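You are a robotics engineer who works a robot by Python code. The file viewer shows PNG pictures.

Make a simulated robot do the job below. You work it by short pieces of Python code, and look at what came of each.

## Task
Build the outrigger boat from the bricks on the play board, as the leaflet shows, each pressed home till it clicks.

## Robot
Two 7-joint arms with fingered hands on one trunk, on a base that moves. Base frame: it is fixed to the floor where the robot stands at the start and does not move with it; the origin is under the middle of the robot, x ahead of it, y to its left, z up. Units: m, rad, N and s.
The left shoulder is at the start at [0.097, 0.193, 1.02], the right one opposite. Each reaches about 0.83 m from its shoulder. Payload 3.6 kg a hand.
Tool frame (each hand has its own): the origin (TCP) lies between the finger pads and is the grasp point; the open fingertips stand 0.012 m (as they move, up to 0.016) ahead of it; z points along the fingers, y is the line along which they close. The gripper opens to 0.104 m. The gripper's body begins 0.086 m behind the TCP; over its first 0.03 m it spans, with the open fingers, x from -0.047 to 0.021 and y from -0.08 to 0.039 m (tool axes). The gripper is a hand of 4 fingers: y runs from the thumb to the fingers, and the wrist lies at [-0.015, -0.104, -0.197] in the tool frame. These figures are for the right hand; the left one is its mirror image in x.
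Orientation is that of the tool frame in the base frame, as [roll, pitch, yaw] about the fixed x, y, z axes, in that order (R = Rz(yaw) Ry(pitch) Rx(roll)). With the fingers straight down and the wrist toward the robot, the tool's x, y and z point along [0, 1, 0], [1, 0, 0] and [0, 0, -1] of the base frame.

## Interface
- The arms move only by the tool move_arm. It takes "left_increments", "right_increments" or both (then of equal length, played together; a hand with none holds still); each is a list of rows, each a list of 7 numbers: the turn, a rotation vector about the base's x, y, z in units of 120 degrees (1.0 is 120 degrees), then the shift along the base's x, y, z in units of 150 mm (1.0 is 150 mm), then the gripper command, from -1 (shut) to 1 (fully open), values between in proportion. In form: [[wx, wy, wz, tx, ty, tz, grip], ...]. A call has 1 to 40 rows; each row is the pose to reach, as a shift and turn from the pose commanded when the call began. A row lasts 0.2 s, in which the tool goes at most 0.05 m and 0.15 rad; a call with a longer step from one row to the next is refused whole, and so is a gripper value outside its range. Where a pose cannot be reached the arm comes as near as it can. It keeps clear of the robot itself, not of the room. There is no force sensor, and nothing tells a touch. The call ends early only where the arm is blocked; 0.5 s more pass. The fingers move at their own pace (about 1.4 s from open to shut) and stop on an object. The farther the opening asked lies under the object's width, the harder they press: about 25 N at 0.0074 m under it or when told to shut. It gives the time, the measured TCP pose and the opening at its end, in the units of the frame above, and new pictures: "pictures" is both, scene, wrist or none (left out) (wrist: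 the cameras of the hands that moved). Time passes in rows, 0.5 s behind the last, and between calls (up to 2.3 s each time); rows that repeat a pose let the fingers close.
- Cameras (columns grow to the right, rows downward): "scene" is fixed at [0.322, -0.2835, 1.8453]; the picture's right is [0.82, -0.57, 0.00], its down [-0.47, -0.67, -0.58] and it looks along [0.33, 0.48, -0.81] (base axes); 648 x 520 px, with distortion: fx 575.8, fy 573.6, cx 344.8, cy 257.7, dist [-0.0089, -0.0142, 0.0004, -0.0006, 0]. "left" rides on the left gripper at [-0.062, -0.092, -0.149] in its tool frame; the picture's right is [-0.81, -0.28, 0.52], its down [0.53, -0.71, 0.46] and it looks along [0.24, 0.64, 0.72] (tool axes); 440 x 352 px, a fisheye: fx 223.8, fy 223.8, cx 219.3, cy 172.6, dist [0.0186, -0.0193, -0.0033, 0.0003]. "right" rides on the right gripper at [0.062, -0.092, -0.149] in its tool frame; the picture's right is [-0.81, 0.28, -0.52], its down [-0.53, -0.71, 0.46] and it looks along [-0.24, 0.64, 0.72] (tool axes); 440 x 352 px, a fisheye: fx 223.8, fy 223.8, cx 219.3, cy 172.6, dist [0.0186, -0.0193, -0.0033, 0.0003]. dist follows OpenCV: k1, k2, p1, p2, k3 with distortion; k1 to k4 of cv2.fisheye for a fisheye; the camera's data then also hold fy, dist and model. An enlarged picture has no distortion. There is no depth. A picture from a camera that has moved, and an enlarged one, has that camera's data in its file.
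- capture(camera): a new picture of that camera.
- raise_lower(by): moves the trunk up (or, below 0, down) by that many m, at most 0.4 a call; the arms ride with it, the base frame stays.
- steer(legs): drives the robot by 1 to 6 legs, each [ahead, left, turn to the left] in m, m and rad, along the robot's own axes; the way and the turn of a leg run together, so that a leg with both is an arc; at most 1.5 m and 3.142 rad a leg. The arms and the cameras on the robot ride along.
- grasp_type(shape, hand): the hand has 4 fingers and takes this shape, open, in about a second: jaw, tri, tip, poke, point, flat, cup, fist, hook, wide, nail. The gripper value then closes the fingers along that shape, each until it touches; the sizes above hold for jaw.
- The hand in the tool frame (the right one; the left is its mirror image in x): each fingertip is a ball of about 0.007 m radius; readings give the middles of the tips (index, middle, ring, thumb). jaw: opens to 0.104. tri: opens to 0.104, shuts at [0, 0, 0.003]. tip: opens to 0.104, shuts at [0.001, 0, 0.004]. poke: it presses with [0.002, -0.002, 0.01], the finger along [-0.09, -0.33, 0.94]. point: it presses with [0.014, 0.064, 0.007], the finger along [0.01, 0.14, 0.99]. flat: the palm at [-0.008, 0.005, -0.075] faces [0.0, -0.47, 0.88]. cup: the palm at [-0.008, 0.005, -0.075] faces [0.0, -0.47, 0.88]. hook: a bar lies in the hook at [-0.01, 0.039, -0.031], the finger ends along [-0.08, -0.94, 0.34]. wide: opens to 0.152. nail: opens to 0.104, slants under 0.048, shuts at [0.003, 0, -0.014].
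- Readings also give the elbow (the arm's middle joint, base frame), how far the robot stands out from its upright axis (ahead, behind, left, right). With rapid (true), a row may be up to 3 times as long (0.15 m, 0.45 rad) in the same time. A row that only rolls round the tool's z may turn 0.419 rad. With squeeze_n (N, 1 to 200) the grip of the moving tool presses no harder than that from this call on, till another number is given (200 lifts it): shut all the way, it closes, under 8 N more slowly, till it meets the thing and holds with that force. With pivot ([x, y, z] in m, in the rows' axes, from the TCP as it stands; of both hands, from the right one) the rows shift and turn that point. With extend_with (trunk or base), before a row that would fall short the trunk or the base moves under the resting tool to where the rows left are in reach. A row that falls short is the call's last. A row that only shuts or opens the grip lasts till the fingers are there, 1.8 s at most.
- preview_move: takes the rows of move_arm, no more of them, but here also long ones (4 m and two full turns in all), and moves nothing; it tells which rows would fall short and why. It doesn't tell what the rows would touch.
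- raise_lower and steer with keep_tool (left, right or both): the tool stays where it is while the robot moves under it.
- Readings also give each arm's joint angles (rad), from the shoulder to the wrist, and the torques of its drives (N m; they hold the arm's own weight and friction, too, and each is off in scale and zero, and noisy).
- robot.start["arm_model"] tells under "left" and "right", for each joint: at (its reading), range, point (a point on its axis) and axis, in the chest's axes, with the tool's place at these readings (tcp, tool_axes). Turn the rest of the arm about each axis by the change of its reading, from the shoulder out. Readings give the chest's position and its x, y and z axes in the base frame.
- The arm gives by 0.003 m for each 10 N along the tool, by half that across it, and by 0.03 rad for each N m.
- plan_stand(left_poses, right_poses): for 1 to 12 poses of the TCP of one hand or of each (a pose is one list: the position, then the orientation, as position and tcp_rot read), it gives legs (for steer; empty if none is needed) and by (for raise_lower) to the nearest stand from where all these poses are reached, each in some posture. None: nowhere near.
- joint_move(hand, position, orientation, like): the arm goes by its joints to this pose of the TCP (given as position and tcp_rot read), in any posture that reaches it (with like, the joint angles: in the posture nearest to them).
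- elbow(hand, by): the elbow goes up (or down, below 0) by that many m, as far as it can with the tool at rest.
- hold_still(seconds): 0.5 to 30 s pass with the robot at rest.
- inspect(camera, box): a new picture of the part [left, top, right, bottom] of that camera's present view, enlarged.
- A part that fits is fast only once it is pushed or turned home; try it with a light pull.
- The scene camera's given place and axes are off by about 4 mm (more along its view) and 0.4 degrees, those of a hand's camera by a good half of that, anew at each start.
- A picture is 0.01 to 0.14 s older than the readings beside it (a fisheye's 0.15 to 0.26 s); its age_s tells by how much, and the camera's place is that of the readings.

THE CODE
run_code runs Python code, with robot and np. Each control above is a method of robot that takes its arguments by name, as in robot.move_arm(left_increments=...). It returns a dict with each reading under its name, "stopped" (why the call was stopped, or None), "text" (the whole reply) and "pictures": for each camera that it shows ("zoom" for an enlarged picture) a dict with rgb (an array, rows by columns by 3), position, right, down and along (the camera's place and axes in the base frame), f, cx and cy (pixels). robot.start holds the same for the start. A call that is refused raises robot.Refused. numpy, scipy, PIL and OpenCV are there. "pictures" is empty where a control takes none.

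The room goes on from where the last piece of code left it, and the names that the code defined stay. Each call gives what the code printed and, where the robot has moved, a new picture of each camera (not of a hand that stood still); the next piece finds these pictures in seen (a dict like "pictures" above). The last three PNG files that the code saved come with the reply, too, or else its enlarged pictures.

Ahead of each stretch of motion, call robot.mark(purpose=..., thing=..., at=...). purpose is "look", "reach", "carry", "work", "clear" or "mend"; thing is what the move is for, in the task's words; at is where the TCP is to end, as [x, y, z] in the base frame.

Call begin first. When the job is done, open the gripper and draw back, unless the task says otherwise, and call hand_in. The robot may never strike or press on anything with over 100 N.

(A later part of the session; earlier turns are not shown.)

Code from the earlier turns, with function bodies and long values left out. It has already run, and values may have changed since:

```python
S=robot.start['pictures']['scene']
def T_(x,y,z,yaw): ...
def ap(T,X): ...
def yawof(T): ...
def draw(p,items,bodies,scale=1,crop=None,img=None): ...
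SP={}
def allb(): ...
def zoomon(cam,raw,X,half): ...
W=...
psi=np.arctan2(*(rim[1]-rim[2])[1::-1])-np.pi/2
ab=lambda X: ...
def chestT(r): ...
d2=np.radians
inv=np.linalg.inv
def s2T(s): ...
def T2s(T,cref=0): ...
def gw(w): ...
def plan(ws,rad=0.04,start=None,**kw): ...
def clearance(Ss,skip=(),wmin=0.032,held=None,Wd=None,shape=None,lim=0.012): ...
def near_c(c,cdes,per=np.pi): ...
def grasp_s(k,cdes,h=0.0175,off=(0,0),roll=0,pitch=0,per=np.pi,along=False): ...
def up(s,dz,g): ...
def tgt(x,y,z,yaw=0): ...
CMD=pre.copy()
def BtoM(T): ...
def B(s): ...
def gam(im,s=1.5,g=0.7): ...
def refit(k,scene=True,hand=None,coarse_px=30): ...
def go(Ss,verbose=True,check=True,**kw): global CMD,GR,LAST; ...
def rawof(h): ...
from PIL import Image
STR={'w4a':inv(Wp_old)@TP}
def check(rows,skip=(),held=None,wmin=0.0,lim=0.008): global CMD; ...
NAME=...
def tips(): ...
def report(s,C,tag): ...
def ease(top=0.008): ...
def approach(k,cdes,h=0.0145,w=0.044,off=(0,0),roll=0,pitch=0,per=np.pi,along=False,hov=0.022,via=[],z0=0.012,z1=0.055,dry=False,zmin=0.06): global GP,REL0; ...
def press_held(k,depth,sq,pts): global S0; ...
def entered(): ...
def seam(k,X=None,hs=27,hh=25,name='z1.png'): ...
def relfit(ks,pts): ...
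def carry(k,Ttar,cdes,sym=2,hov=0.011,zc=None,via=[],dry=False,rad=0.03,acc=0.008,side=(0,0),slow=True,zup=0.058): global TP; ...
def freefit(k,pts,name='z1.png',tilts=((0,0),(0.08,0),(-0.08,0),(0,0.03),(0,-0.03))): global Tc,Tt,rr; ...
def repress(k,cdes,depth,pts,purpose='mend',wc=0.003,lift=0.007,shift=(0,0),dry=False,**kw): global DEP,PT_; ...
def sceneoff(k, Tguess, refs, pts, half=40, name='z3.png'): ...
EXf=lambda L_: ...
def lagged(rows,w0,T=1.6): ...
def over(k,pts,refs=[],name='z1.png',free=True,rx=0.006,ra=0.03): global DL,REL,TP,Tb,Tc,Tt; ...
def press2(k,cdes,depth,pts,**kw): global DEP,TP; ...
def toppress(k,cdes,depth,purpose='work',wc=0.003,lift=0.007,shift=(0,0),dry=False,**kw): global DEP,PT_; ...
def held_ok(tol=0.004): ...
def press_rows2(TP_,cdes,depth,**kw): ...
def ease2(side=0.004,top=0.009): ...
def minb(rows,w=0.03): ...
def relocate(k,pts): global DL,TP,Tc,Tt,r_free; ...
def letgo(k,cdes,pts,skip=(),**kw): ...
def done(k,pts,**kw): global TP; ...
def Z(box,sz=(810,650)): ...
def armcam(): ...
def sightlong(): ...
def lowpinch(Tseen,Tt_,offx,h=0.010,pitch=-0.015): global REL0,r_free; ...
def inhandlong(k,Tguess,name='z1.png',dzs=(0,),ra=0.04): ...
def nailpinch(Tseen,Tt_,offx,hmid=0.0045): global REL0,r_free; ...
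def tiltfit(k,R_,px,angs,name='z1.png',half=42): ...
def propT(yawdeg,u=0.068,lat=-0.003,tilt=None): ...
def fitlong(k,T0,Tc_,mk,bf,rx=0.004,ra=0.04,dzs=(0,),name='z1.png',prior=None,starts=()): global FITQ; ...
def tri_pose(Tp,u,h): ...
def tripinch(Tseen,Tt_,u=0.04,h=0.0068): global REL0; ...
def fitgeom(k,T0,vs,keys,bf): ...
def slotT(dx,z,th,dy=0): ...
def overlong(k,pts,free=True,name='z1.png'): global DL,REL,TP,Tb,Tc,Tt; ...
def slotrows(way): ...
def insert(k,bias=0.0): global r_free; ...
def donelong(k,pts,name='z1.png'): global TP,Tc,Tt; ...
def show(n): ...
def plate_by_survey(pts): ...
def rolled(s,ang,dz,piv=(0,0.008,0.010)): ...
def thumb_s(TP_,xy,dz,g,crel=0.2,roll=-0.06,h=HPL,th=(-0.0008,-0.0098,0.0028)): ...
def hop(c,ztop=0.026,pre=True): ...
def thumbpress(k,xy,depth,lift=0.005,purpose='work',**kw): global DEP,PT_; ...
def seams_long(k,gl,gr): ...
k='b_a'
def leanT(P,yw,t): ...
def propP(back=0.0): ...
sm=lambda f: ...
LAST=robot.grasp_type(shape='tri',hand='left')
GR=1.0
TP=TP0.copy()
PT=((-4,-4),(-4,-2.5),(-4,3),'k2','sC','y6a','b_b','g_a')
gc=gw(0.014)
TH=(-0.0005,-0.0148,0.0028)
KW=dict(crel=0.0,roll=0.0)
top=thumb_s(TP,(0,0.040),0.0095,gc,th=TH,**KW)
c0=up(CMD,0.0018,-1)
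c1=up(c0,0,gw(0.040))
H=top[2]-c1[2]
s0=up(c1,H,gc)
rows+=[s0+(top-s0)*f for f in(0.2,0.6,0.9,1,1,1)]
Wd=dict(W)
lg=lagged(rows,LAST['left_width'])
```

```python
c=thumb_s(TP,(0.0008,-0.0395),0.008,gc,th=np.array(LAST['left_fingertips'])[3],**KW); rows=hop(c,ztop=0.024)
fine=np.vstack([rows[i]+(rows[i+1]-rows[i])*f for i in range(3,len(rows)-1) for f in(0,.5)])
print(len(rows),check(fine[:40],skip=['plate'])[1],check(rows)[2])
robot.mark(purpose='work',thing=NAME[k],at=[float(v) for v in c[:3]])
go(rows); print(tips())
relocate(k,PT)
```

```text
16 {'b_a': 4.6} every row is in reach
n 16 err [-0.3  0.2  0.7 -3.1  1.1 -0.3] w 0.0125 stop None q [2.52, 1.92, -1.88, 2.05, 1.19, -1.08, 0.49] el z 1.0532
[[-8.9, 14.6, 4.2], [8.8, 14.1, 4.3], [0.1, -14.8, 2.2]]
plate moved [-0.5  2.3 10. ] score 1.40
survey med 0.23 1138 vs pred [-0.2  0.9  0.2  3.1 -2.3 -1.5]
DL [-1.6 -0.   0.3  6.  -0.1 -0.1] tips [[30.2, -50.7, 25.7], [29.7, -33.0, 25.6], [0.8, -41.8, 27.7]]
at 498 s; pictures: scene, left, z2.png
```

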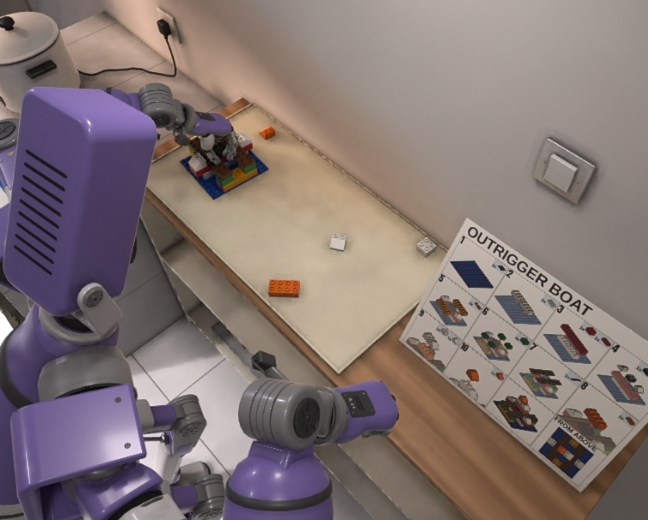

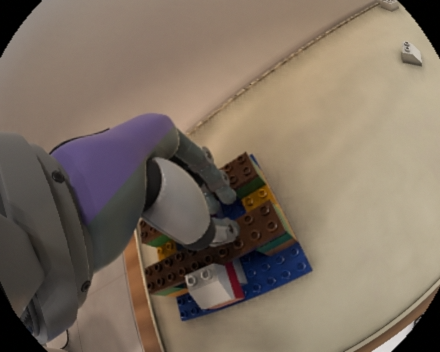

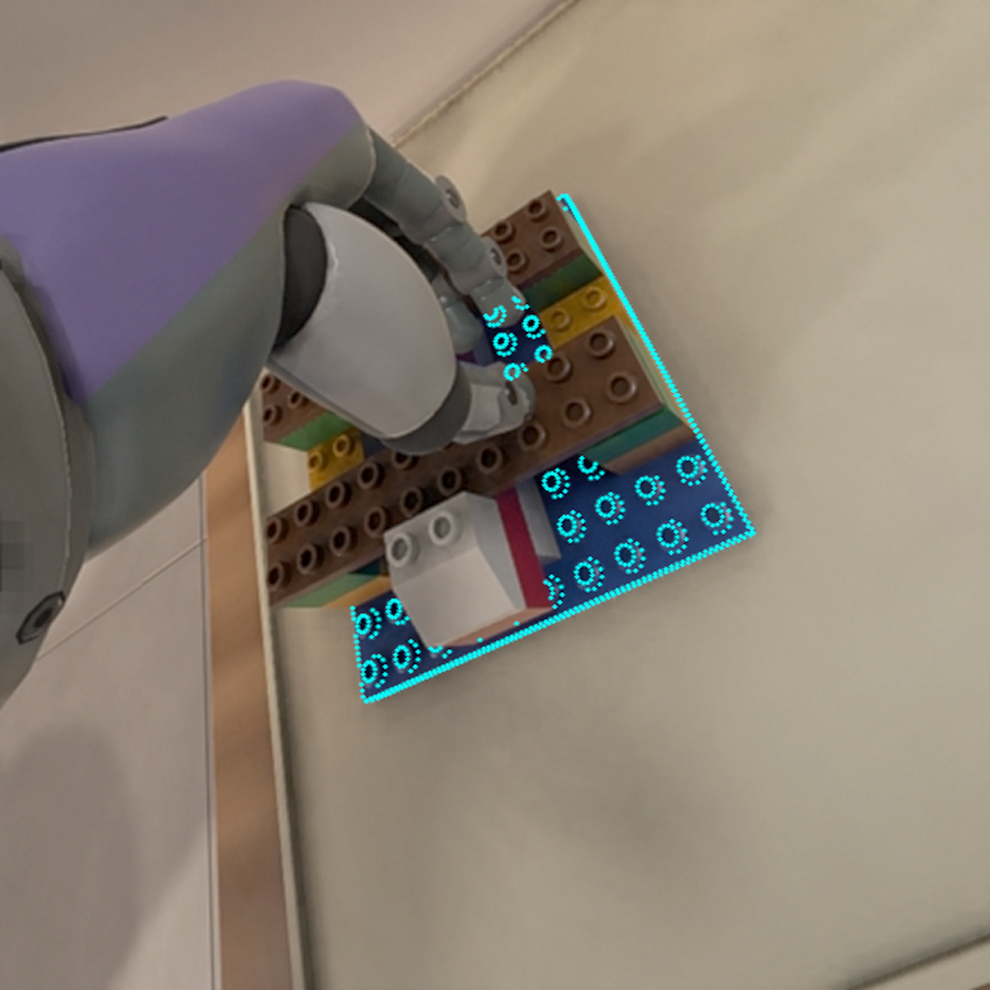

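```python
thumbpress(k,(0.0006,-0.039),0.0235,lift=0.0065,**KW)
T=donelong(k,PT); seams_long(k,'g_b','g_a')
```

```text
n 10 err [ 2.1 -4.2 21.4 -6.7 -1.  -4.3] w 0.0133 stop None q [2.48, 1.91, -1.91, 2.04, 1.18, -1.02, 0.5] el z 1.0591
F [-8.   2.4 41.3] [[-8.9, 14.6, 4.2], [8.8, 14.1, 4.3], [2.4, -14.0, 2.9]]
plate moved [ 0.7  0.  -5. ] score 1.32
survey med 0.21 1091 vs pred [-0.   1.3  1.6  2.5 -1.9  0.7]
b_a fit 507 642 med 0.30 sd [0.02 0.02 0.04 0.95 0.46 0.24]
OFF [-0.1  0.   0.2  3.1 -2.3 -0.2] gaps at y=-64,0,64 [-0.   0.2  0.4] tips [[30.4, -50.8, 13.2], [29.9, -33.1, 13.1], [1.8, -39.4, 14.5]]
at 501 s; pictures: scene, left, z2.png, z1.png
```

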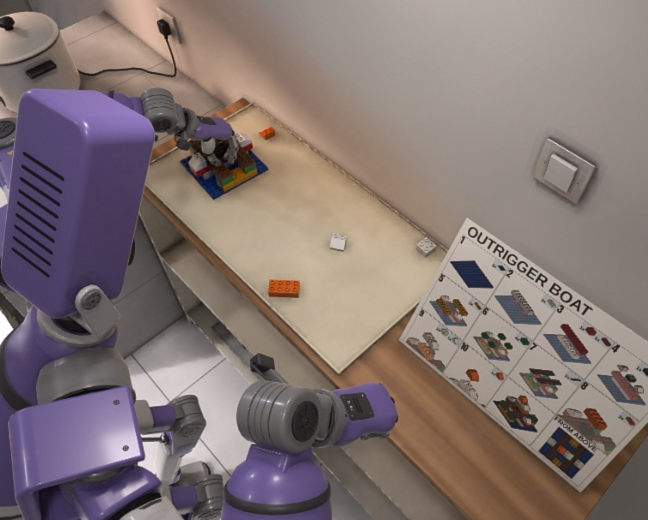

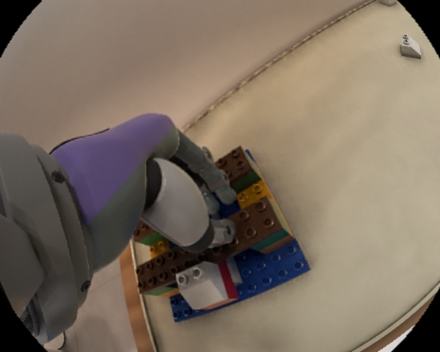

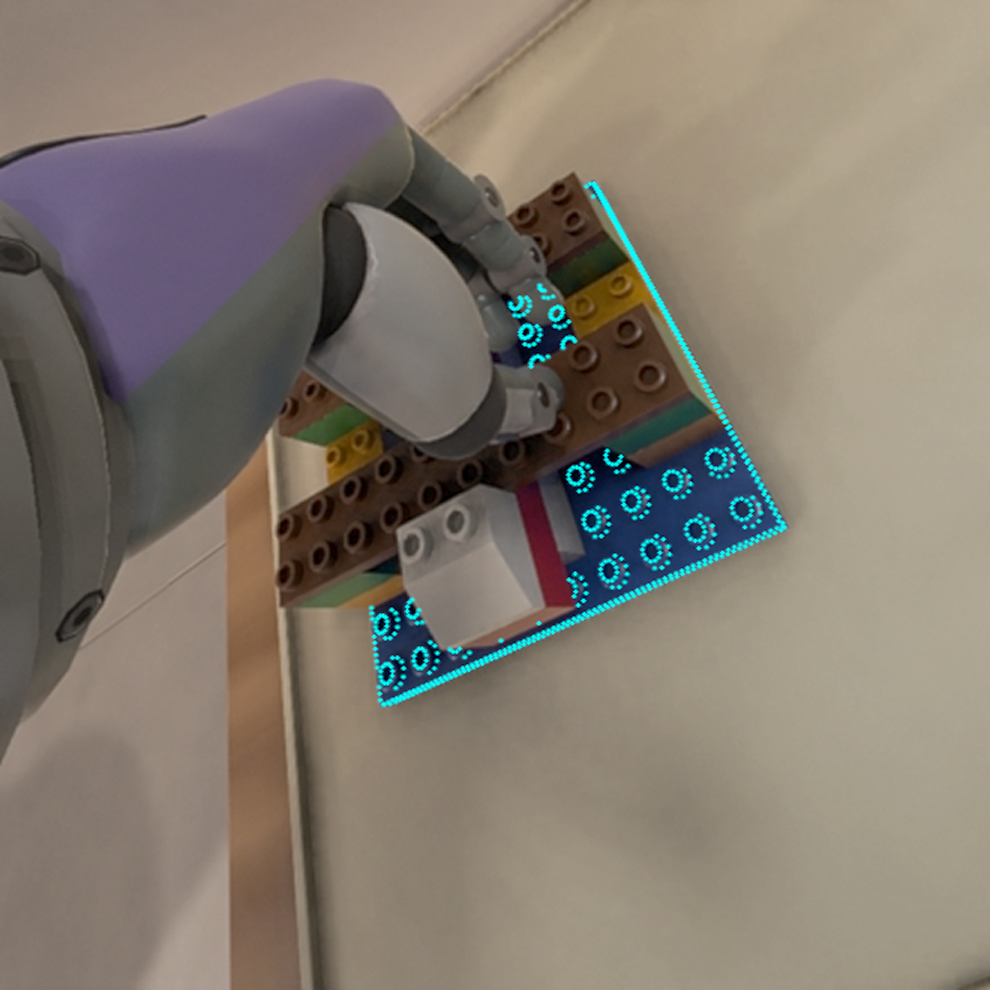

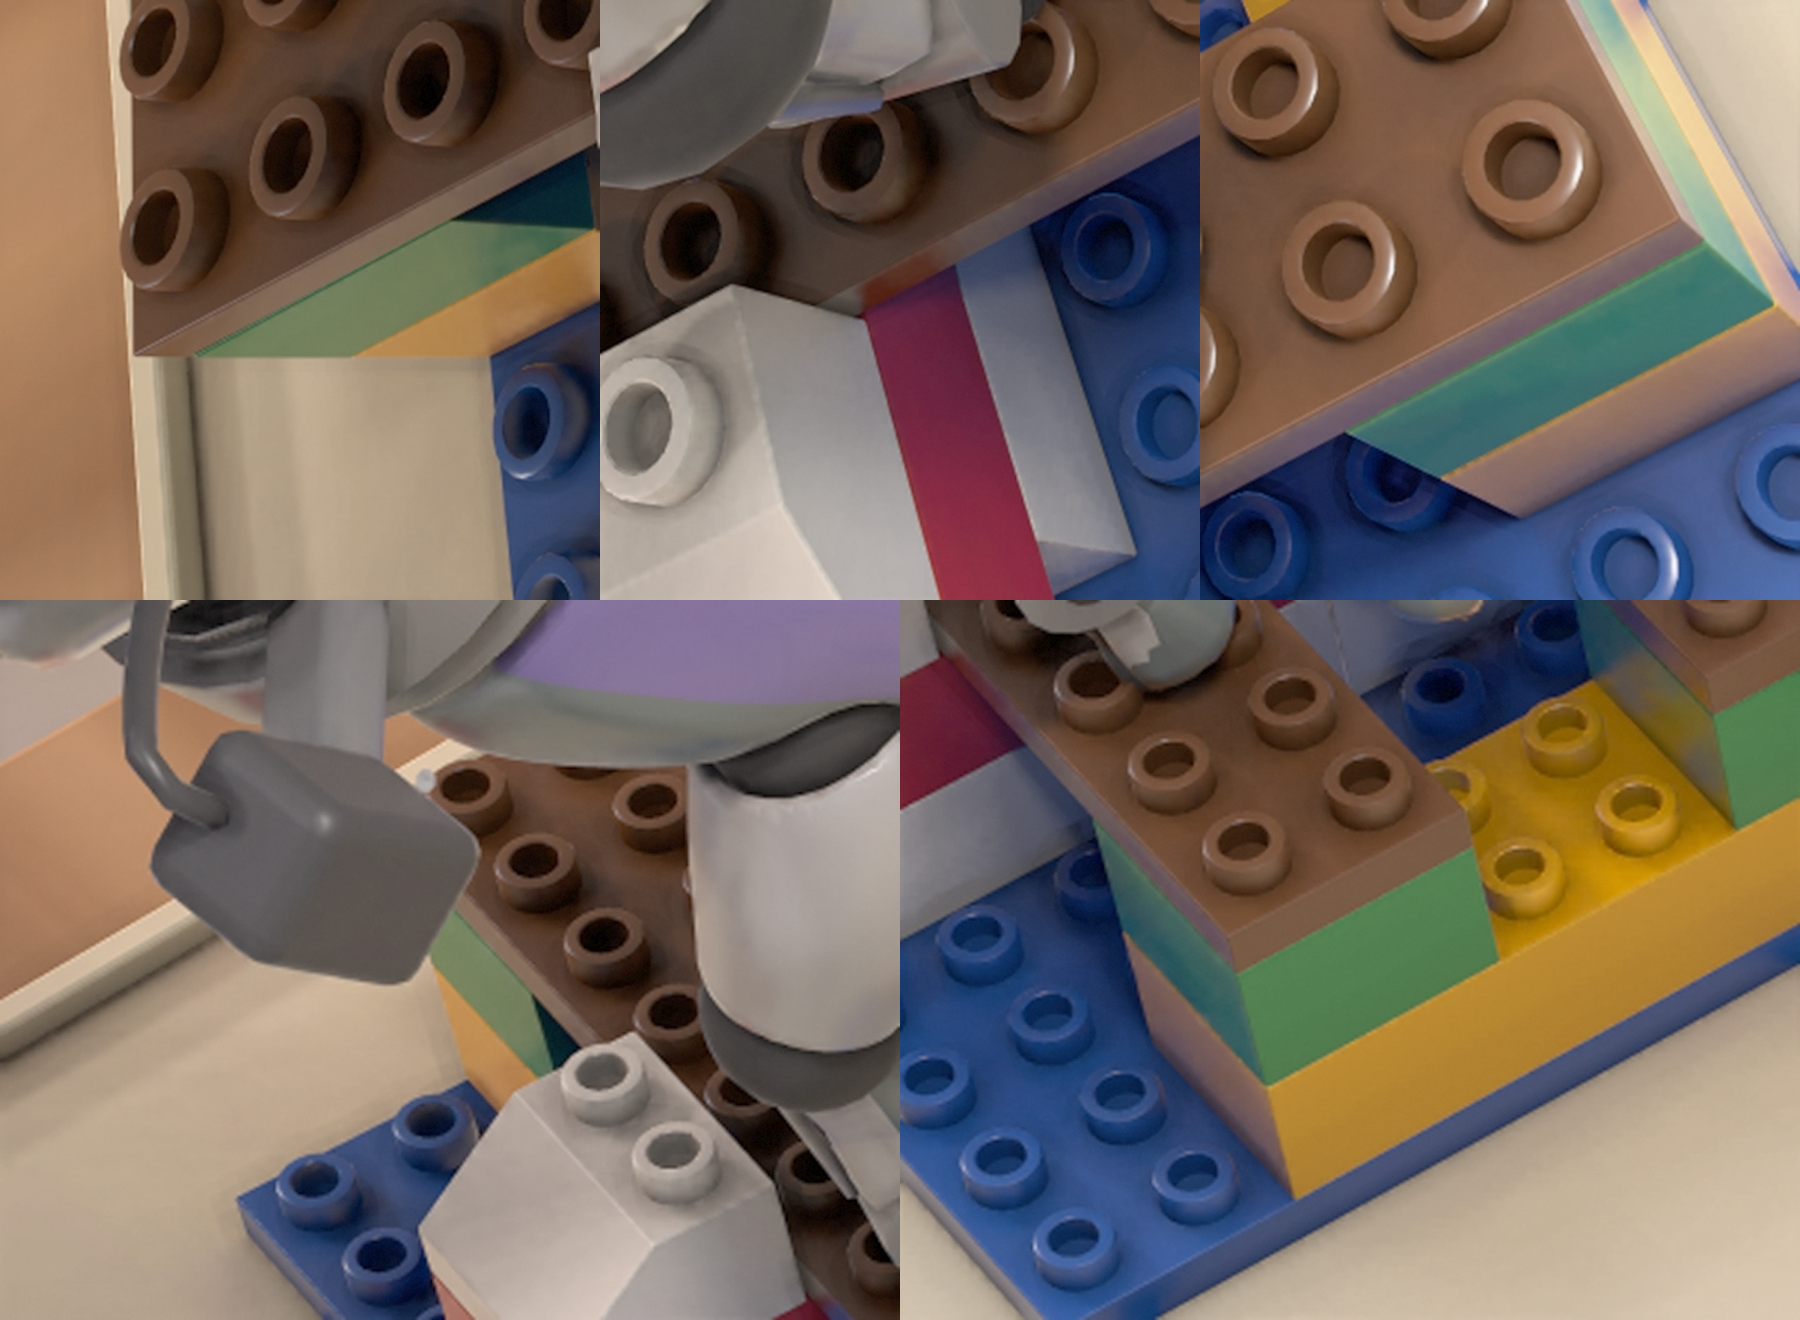

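```python
Rp=W['plate'][:3,:3]; rr=rawof('left'); ims=[]
for X,hh in((W['g_b'][:3,3]+Rp@[-0.016,0.004,0.019],12),(W['g_c'][:3,3]+Rp@[-0.016,0.004,0.019],12),(W['g_a'][:3,3]+Rp@[-0.016,0,0.019],18)):
    ims.append(np.array(Image.fromarray(gam(zoomon('left',rr,X,hh)['rgb'])).resize((640,640),Image.LANCZOS)))
Image.fromarray(np.hstack(ims)).save('z1.png')
p=zoomon('scene',S,W['g_b'][:3,3]+Rp@[-0.016,0.0,0.015],12); Image.fromarray(gam(p['rgb'])).resize((900,720),Image.LANCZOS).save('z2.png')
```

```text
at 501 s; pictures: z1.png, z2.png
```

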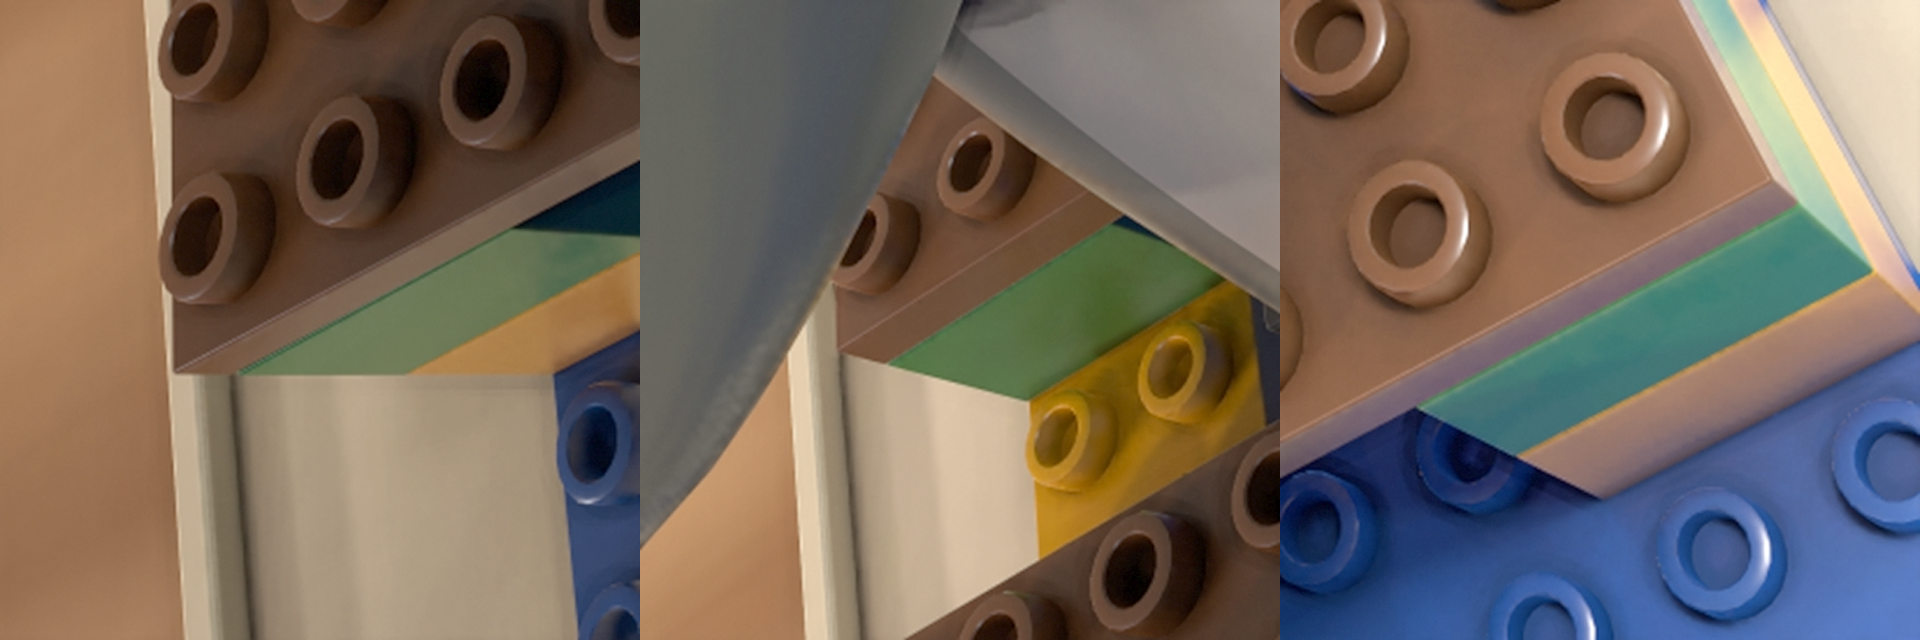

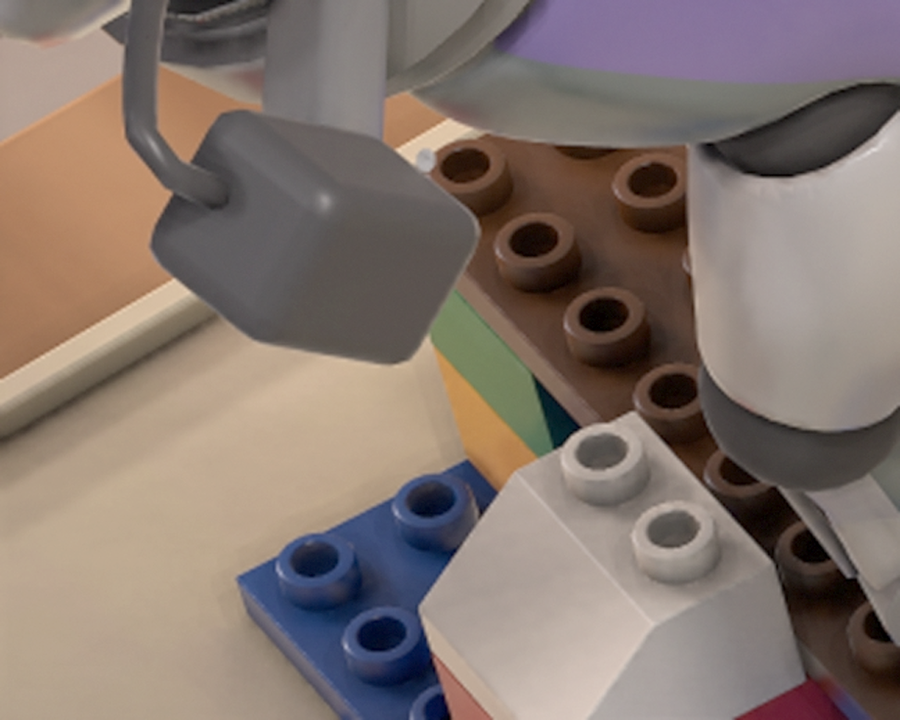

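```python
rows=[PT_(z,GR) for z in(-DEP*.78,-DEP*.52,-DEP*.28,-DEP*.05,0.004,0.010,0.017,0.021,0.021,0.021)]
robot.mark(purpose='clear',thing=NAME[k],at=[float(v) for v in rows[-1][:3]])
go(rows); print(tips()); relocate(k,PT); T=donelong(k,PT,name=None)
def leftseams():
    Rp=W['plate'][:3,:3]; rr=rawof('left'); ims=[]
    for X,hh in((W['g_b'][:3,3]+Rp@[-0.016,0.004,0.019],12),(W['g_c'][:3,3]+Rp@[-0.016,0.004,0.019],12),(W['g_a'][:3,3]+Rp@[-0.016,0,0.019],18)):
        ims.append(np.array(Image.fromarray(gam(zoomon('left',rr,X,hh)['rgb'])).resize((640,640),Image.LANCZOS)))
    Image.fromarray(np.hstack(ims)).save('z1.png')
    p=zoomon('scene',S,W['g_b'][:3,3]+Rp@[-0.016,0.0,0.015],12); Image.fromarray(gam(p['rgb'])).resize((900,720),Image.LANCZOS).save('z2.png')
leftseams()
```

```text
n 10 err [ 0.3 -0.   0.3  1.3  0.  -4.3] w 0.0124 stop None q [2.51, 1.92, -1.83, 2.05, 1.23, -1.12, 0.47] el z 1.0589
[[-8.9, 14.6, 4.2], [8.8, 14.1, 4.3], [-1.0, -14.7, 3.2]]
plate moved [-3.5 -1.3 15. ] score 1.40
survey med 0.28 1171 vs pred [  0.9  -0.3   0.9  -4.9 -11.8 -11.5]
DL [-2.6  0.7  0.1  7.  -1.1 15.4] tips [[31.7, -45.6, 37.9], [31.1, -27.9, 37.9], [2.4, -37.9, 38.9]]
plate moved [  0.5  -1.  -15. ] score 1.27
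survey med 0.26 1173 vs pred [ 0.6  0.8  0.4  3.1 -5.  -1.3]
b_a fit 669 776 med 0.22 sd [0.02 0.02 0.04 0.99 0.46 0.21]
OFF [-0.1  0.   0.3  3.  -5.7 -0.5] gaps at y=-64,0,64 [0.1 0.3 0.4] tips [[31.7, -45.6, 38.0], [31.1, -27.9, 37.9], [2.4, -37.8, 39.0]]
at 503 s; pictures: scene, left, z1.png, z2.png
```

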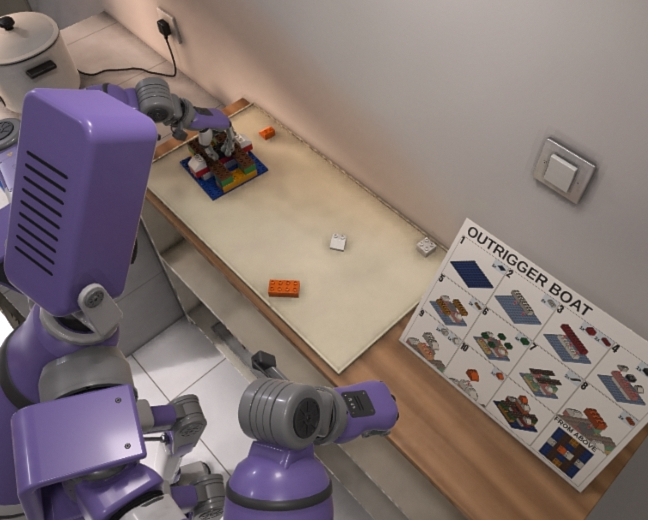

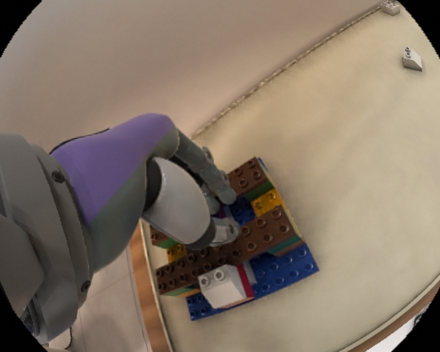

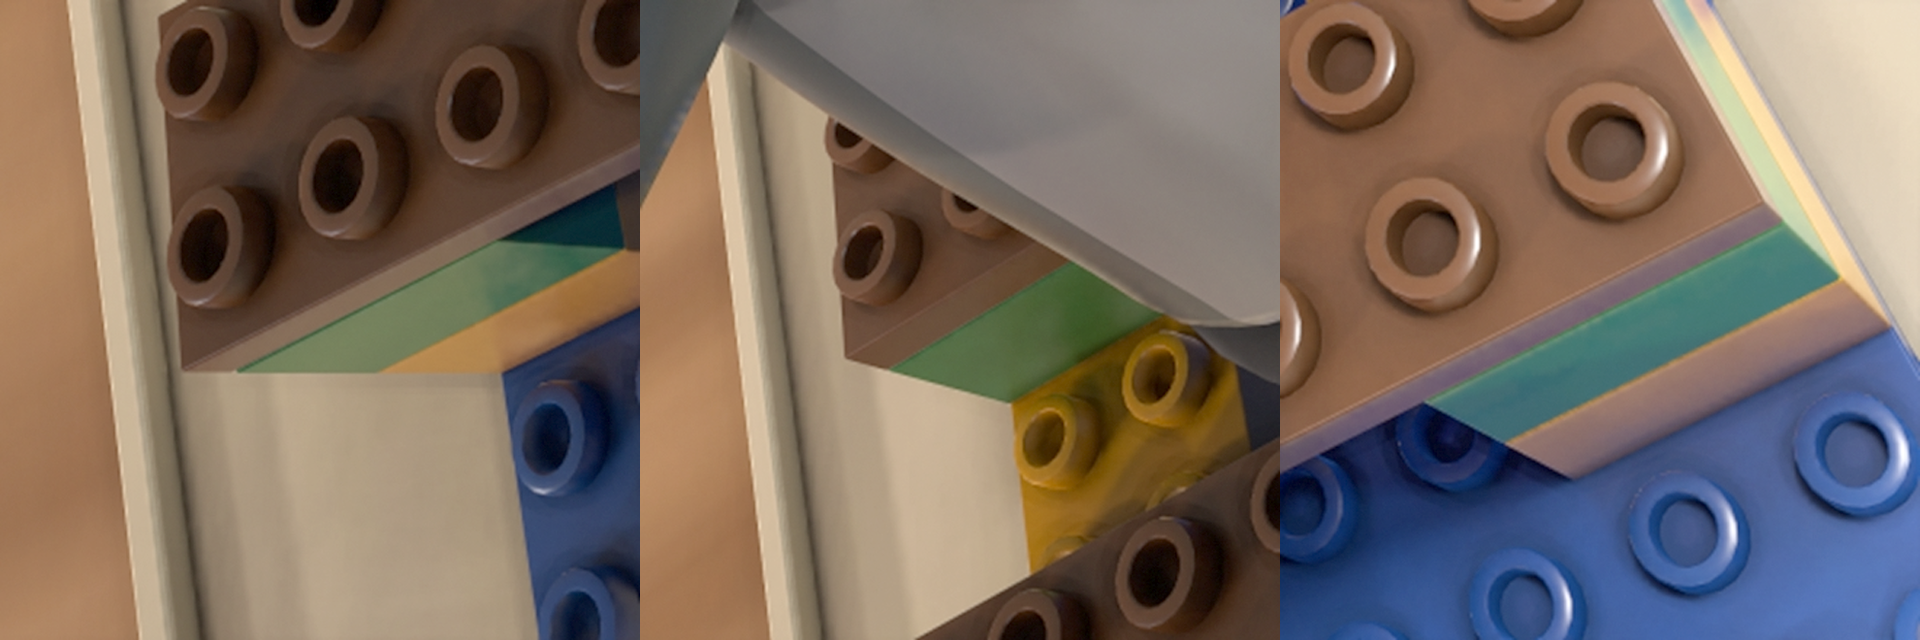

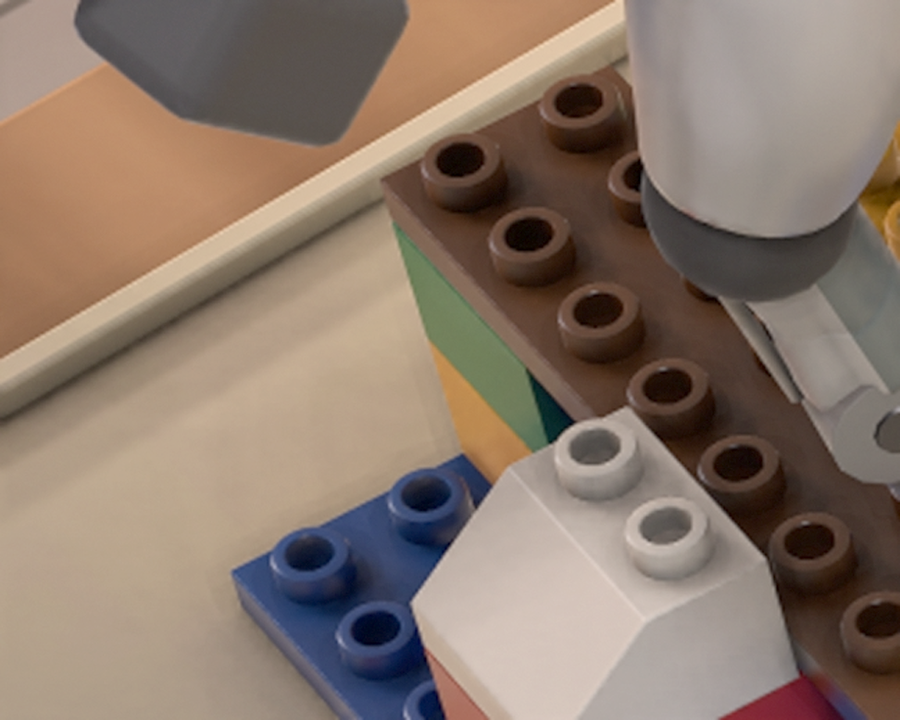

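```python
relocate(k,PT); th=np.array(LAST['left_fingertips'])[3]
c=thumb_s(TP,(0.0008,0.0405),0.006,gc,th=th,**KW); b=np.r_[c[:2],CMD[2],c[3:]]
rows=plan([b,c],0.008,v0=0.004,acc=0.006,acc1=0.005); rows=np.vstack([rows,rows[-1:],rows[-1:]])
fine=np.vstack([rows[i]+(rows[i+1]-rows[i])*f for i in range(len(rows)-1) for f in(0,.5)])
print(len(rows),check(fine[:40],skip=['plate'])[1],check(rows)[2])
robot.mark(purpose='work',thing=NAME[k],at=[float(v) for v in c[:3]])
go(rows); relocate(k,PT)
thumbpress(k,(0.0008,0.0408),0.0215,lift=0.0045,**KW)
T=donelong(k,PT); seams_long(k,'g_b','g_a')
```

```text
plate moved [ 0.  0. -0.] score 1.37
survey med 0.27 1173 vs pred [ 0.6  0.8  0.4  3.  -5.  -1.3]
DL [-1.8  0.8  0.2  7.3 -0.7  0.8] tips [[31.7, -45.6, 38.0], [31.1, -27.9, 37.9], [2.4, -37.8, 39.0]]
10 {'b_a': 7.3} every row is in reach
n 10 err [ 0.   0.   0.8 -5.8 -1.3 -2.5] w 0.0124 stop None q [2.48, 1.97, -1.8, 1.82, 1.38, -1.04, 0.15] el z 1.0507
plate moved [  1.7  -2.7 -10. ] score 1.37
survey med 0.28 1273 vs pred [ 0.1  1.1 -0.   7.1  1.5  5.6]
DL [  1.1  -1.1   0.4   5.5   1.6 -13.3] tips [[29.8, 32.2, 24.3], [29.4, 49.9, 24.2], [0.5, 40.2, 25.4]]
n 10 err [ 1.6 -2.9 18.1  0.1 -4.7 -2.7] w 0.015 stop None q [2.51, 1.96, -1.87, 1.81, 1.35, -1.0, 0.17] el z 1.0534
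F [-7.2 -0.1 33.5] [[-8.9, 14.6, 4.2], [8.8, 14.1, 4.3], [1.2, -14.4, 1.3]]
plate moved [-1.2  2.2 10. ] score 1.35
survey med 0.28 1225 vs pred [ 0.3  0.7  0.1  3.2 -3.6 -2.1]
b_a fit 545 635 med 0.24 sd [0.01 0.02 0.03 0.86 0.67 0.3 ]
OFF [ 0.1  0.  -0.2  0.1 -5.6 -0.2] gaps at y=-64,0,64 [-0.2 -0.2 -0.2] tips [[31.0, 30.6, 13.4], [30.4, 48.3, 13.2], [1.9, 40.6, 16.2]]
at 507 s; pictures: scene, left, z2.png, z1.png
```

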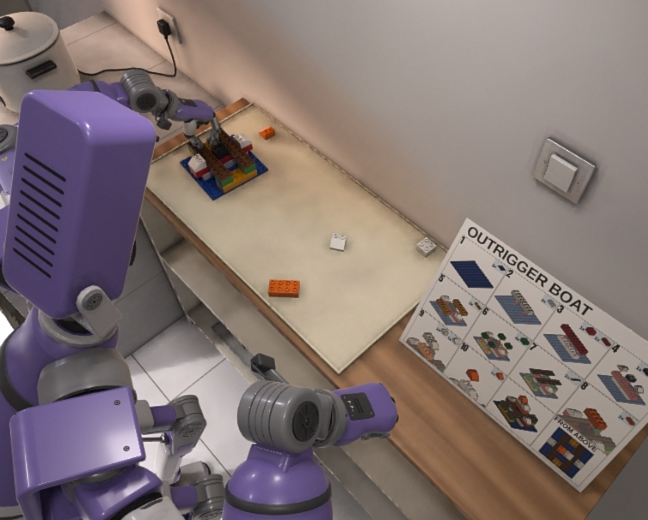

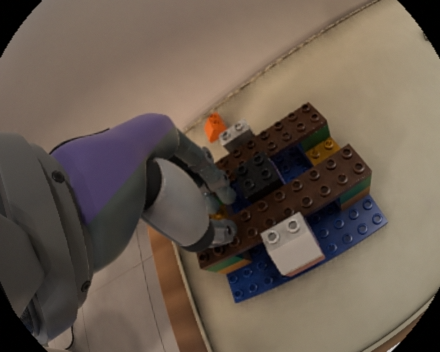

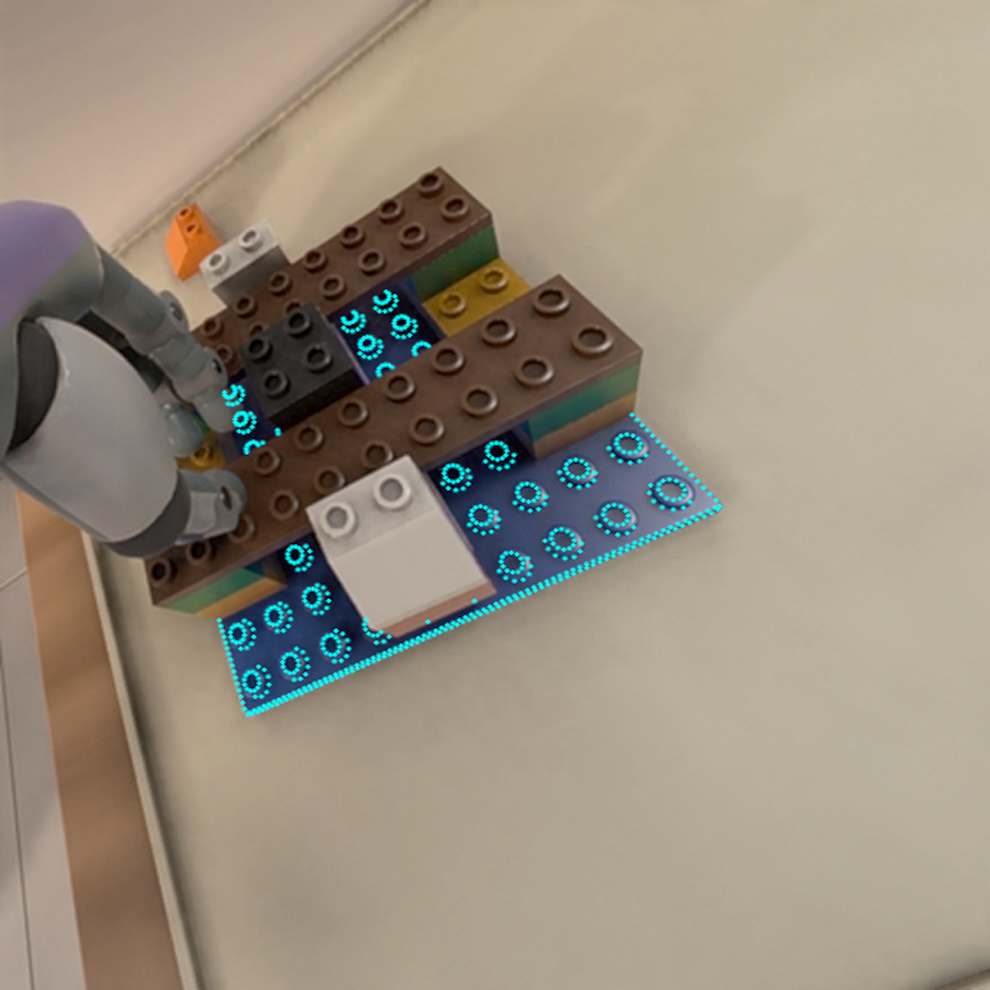

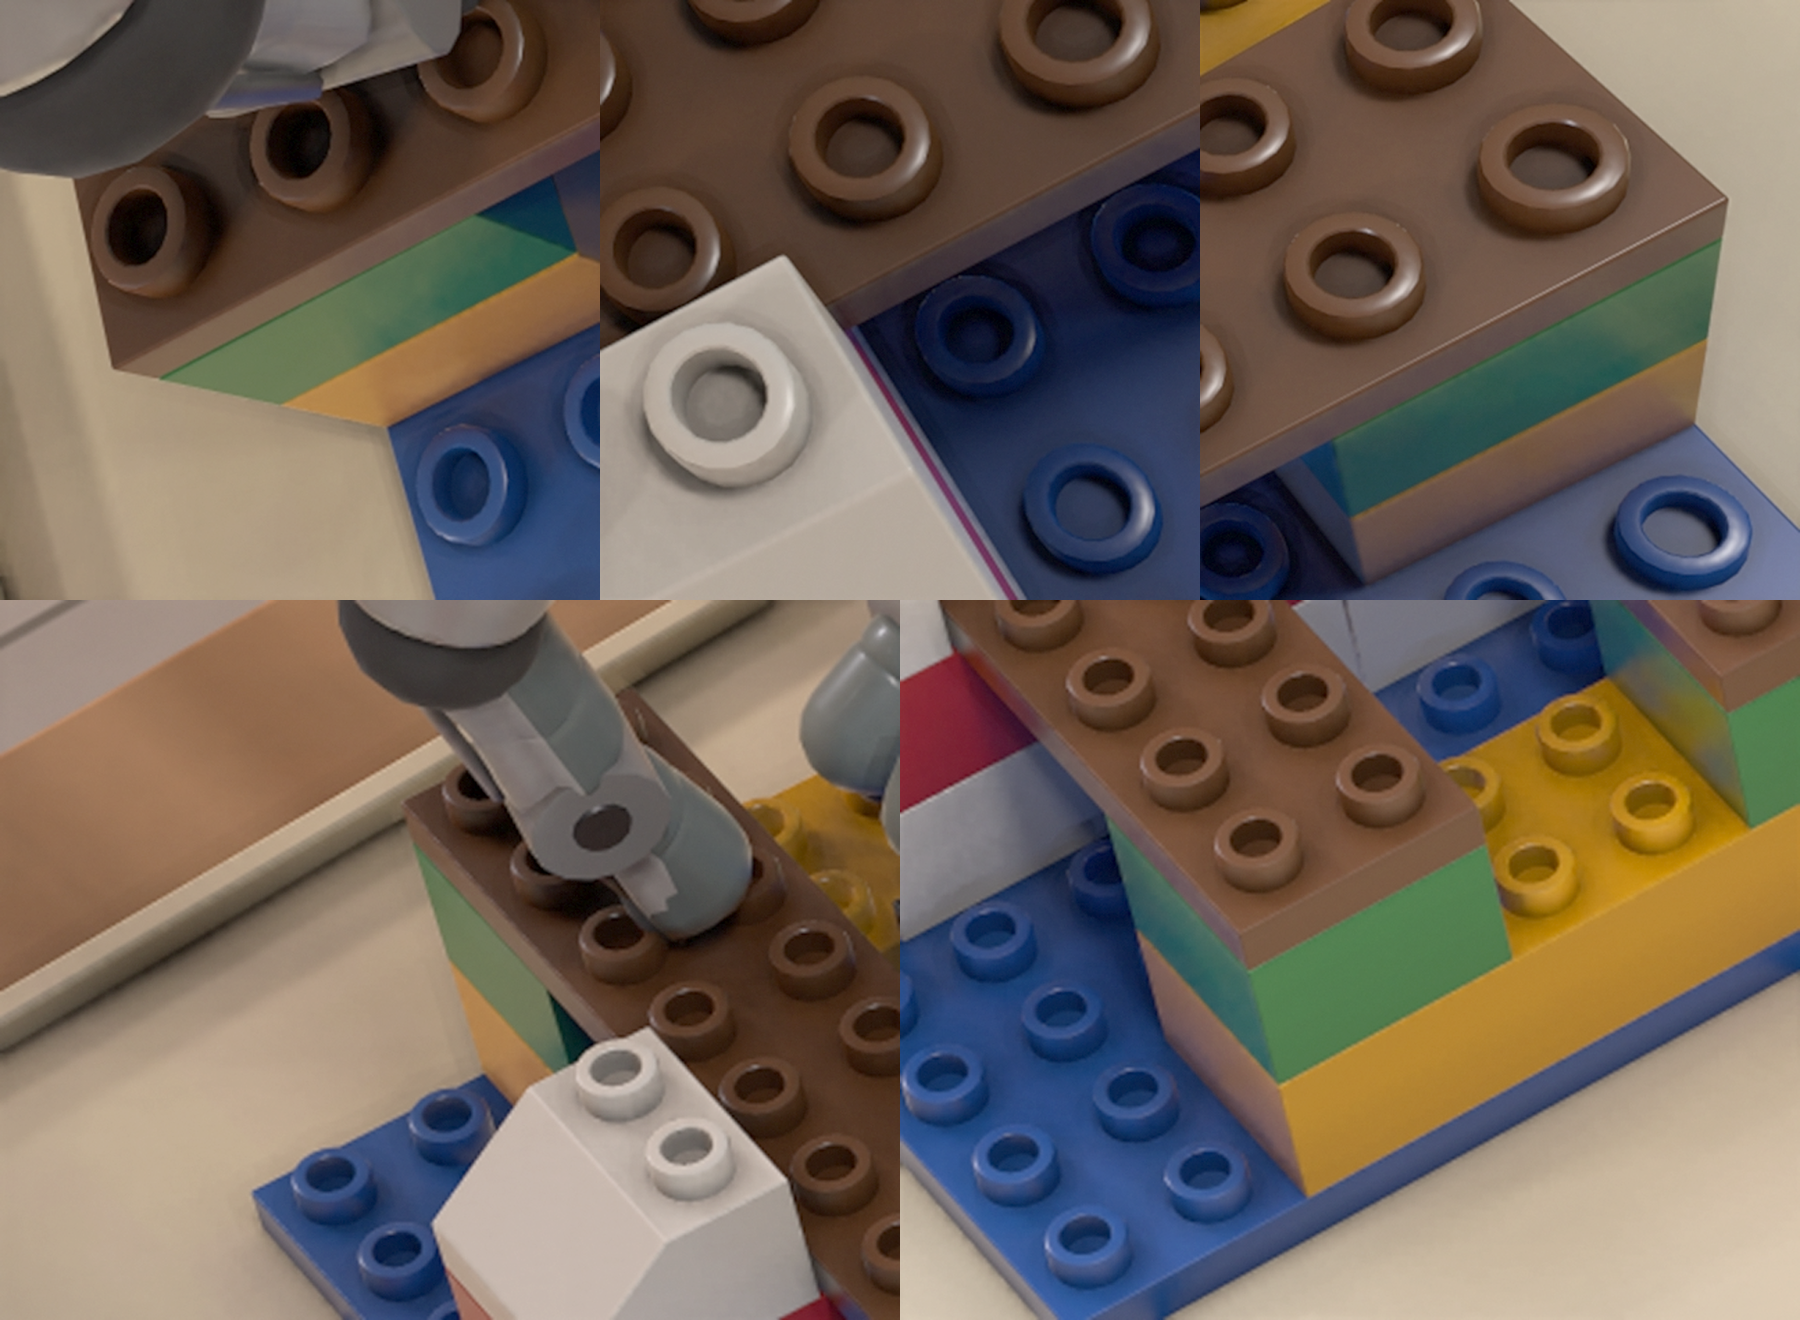

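```python
rows=[PT_(z,GR) for z in(-DEP*.78,-DEP*.52,-DEP*.28,-DEP*.05,0.004,0.010,0.017,0.021,0.021,0.021)]
robot.mark(purpose='clear',thing=NAME[k],at=[float(v) for v in rows[-1][:3]])
go(rows); print(tips()); relocate(k,PT); T=donelong(k,PT,name=None); print('plate',ab(W['plate'][:3,3]),np.degrees(yawof(W['plate'])-psi).round(1))
ims=[]
for j in('o4','sB','w2','sO'):
    vs=refit(j,coarse_px=20); ims.append(np.array(Image.fromarray(gam(draw(vs[0][0],[(SP[j],W[j])],allb(),1))).resize((480,384))))
Image.fromarray(np.vstack([np.hstack(ims[:2]),np.hstack(ims[2:])])).save('z1.png')
C=chestT(LAST); Ch=T_(0,0,0.07,0)@C
def ps_at(T,cdes,h=0.0145,roll=0):
    return np.r_[ap(T,[0,0,h]),near_c(yawof(T),psi+d2(cdes),np.pi/2),roll,0]
cases=[('o4 pick44',grasp_s('o4',44,0.0145)),('o4 pick-136',grasp_s('o4',-136,0.0145)),('o4 pl85',ps_at(tgt(0,0,3),85)),('o4 pl-95',ps_at(tgt(0,0,3),-95)),
 ('w2 pick',grasp_s('w2',-94,0.0145,roll=0.45,per=np.pi/2)),('w2 pl-95',ps_at(tgt(1,0,4),-95,roll=0.45)),('w2 top-95',ps_at(tgt(1,0,4),-85,h=0.045)),('sB pick',grasp_s('sB',-57,0.0128)),('sB pl-95',ps_at(tgt(-1,0,4),-95)),('sO pick',grasp_s('sO',-5,0.0128)),('sO pl85',ps_at(tgt(1,0,5),85,h=0.04))]
for nm,s in cases:
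    report(B(np.r_[s,0]),C,nm+' now '); report(B(np.r_[s,0]),Ch,nm+' +7cm')
```

```text
n 10 err [ 0.3 -0.7  0.4  0.1 -4.7 -0.7] w 0.0139 stop None q [2.5, 1.96, -1.78, 1.82, 1.38, -1.08, 0.16] el z 1.0538
[[-8.9, 14.6, 4.2], [8.8, 14.1, 4.3], [-0.5, -15.8, 3.1]]
plate moved [ -0.   0. -15.] score 1.18
survey med 0.3 1325 vs pred [-0.5  2.4 -0.4 11.8  4.4  9.7]
DL [ -1.1   0.2  -0.4   4.2   3.9 -14.2] tips [[29.8, 32.8, 38.3], [29.2, 50.5, 38.1], [-0.6, 41.1, 39.4]]
plate moved [ 0.   0.5 -5. ] score 1.13
survey med 0.28 1319 vs pred [-1.3  3.  -0.3 14.4  6.3 13.4]
b_a fit 693 786 med 0.24 sd [0.01 0.01 0.03 0.94 0.62 0.26]
OFF [ 0.   0.  -0.1  0.6 -7.3 -0.1] gaps at y=-64,0,64 [-0.1 -0.1 -0. ] tips [[29.8, 32.8, 38.4], [29.2, 50.5, 38.2], [-0.6, 41.1, 39.5]]
plate [[0.751  0.6091]] -6.0
o4 moved [0.1 0.4 2.2] 0.18 252
sB moved [-0.3  0.5  3.8] 0.28 136
w2 moved [ 0.3 -0.2 -2. ] 0.17 151
sO moved [-0.2 -0.3 -0.1] 0.28 138
o4 pick44 now  el 1.11 q1 2.2 mg 0.12 gap 0.092 | el 1.11 q1 2.2 mg 0.12 gap 0.092 | el 1.11 q1 2.2 mg 0.12 gap 0.092 | el 1.18 q1 2.5 mg 0.12 gap 0.092
o4 pick44 +7cm el 1.09 q1 1.9 mg 0.05 gap 0.092 | el 1.10 q1 1.9 mg 0.07 gap 0.092 | el 1.15 q1 2.1 mg 0.14 gap 0.092 | el 1.19 q1 2.3 mg 0.07 gap 0.092
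o4 pick-136 now  el 0.88 q1 1.2 mg 0.08 gap 0.019 | el 0.92 q1 1.3 mg 0.26 gap 0.033 | el 0.95 q1 1.4 mg 0.40 gap 0.043 | el 1.13 q1 2.4 mg 0.41 gap 0.081
o4 pick-136 +7cm el 0.91 q1 1.0 mg 0.06 gap 0.018 | el 0.95 q1 1.1 mg 0.27 gap 0.033 | el 1.01 q1 1.4 mg 0.56 gap 0.054 | el 1.18 q1 2.3 mg 0.34 gap 0.087
o4 pl85 now  el 1.08 q1 1.7 mg 0.08 gap 0.092 | el 1.09 q1 2.0 mg 0.11 gap 0.092 | el 1.10 q1 2.5 mg 0.15 gap 0.092 | el 1.26 q1 0.2 mg 0.32 gap 0.092
o4 pl85 +7cm el 1.07 q1 0.8 mg 0.07 gap 0.092 | el 1.11 q1 1.0 mg 0.16 gap 0.092 | el 1.15 q1 2.0 mg 0.29 gap 0.092 | el 1.32 q1 -0.1 mg 0.19 gap 0.092
o4 pl-95 now  el 1.03 q1 1.1 mg 0.11 gap 0.035 | el 1.07 q1 1.5 mg 0.29 gap 0.045 | el 1.10 q1 2.6 mg 0.38 gap 0.055 | el 1.15 q1 -0.0 mg 0.19 gap 0.067
o4 pl-95 +7cm el 1.04 q1 1.0 mg 0.06 gap 0.041 | el 1.08 q1 1.0 mg 0.25 gap 0.048 | el 1.14 q1 1.6 mg 0.47 gap 0.062 | el 1.20 q1 -0.4 mg 0.09 gap 0.076
w2 pick now  el 0.96 q1 1.6 mg 0.42 gap 0.074 | el 0.98 q1 1.7 mg 0.64 gap 0.081 | el 1.01 q1 1.8 mg 0.74 gap 0.085 | el 1.07 q1 2.1 mg 0.76 gap 0.090
w2 pick +7cm el 1.02 q1 1.6 mg 0.39 gap 0.083 | el 1.03 q1 1.6 mg 0.53 gap 0.085 | el 1.04 q1 1.7 mg 0.57 gap 0.087 | el 1.09 q1 1.9 mg 0.57 gap 0.091
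w2 pl-95 now  el 1.06 q1 2.8 mg 0.13 gap 0.071 | el 1.08 q1 2.4 mg 0.57 gap 0.076 | el 1.10 q1 1.9 mg 0.51 gap 0.079 | el 1.16 q1 1.0 mg 0.15 gap 0.087
w2 pl-95 +7cm el 1.14 q1 2.6 mg 0.39 gap 0.084 | el 1.16 q1 2.1 mg 0.44 gap 0.087 | el 1.18 q1 1.6 mg 0.33 gap 0.088 | el 1.19 q1 1.3 mg 0.25 gap 0.089
w2 top-95 now  el 1.06 q1 1.6 mg 0.06 gap 0.032 | el 1.08 q1 1.9 mg 0.15 gap 0.037 | el 1.11 q1 2.3 mg 0.23 gap 0.042 | el 1.17 q1 -0.0 mg 0.12 gap 0.061
w2 top-95 +7cm el 1.08 q1 1.2 mg 0.08 gap 0.038 | el 1.11 q1 1.3 mg 0.19 gap 0.043 | el 1.14 q1 1.7 mg 0.32 gap 0.051 | el 1.22 q1 -0.3 mg 0.08 gap 0.070
sB pick now  el 0.85 q1 1.2 mg 0.17 gap 0.057 | el 0.88 q1 1.2 mg 0.51 gap 0.085 | el 0.96 q1 1.4 mg 0.78 gap 0.091 | el 1.12 q1 2.4 mg 0.43 gap 0.092
sB pick +7cm el 0.90 q1 1.0 mg 0.36 gap 0.063 | el 0.97 q1 1.1 mg 0.83 gap 0.090 | el 1.01 q1 1.3 mg 0.87 gap 0.092 | el 1.17 q1 2.2 mg 0.38 gap 0.092
sB pl-95 now  el 1.03 q1 1.0 mg 0.10 gap 0.030 | el 1.07 q1 1.0 mg 0.24 gap 0.039 | el 1.09 q1 1.8 mg 0.32 gap 0.045 | el 1.13 q1 0.3 mg 0.44 gap 0.056
sB pl-95 +7cm el 1.04 q1 0.9 mg 0.06 gap 0.036 | el 1.13 q1 1.0 mg 0.42 gap 0.056 | el 1.14 q1 1.4 mg 0.47 gap 0.059 | el 1.21 q1 -0.0 mg 0.13 gap 0.075
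sO pick now  el 0.94 q1 1.1 mg 0.70 gap 0.088 | el 1.00 q1 1.1 mg 0.98 gap 0.092 | el 1.04 q1 1.4 mg 1.08 gap 0.092 | el 1.15 q1 -0.4 mg 0.42 gap 0.092
sO pick +7cm el 0.99 q1 1.1 mg 0.87 gap 0.090 | el 1.05 q1 1.1 mg 0.97 gap 0.092 | el 1.10 q1 1.5 mg 0.97 gap 0.092 | el 1.16 q1 2.3 mg 0.19 gap 0.092
sO pl85 now  el 1.20 q1 0.2 mg 0.33 gap 0.092 | el 1.20 q1 0.2 mg 0.33 gap 0.092 | el 1.20 q1 0.2 mg 0.33 gap 0.092 | el 1.20 q1 0.2 mg 0.33 gap 0.092
sO pl85 +7cm el 1.13 q1 1.4 mg 0.05 gap 0.092 | el 1.15 q1 1.7 mg 0.10 gap 0.092 | el 1.19 q1 2.8 mg 0.15 gap 0.092 | el 1.35 q1 0.0 mg 0.11 gap 0.092
at 509 s; pictures: scene, left, z2.png, z1.png
```

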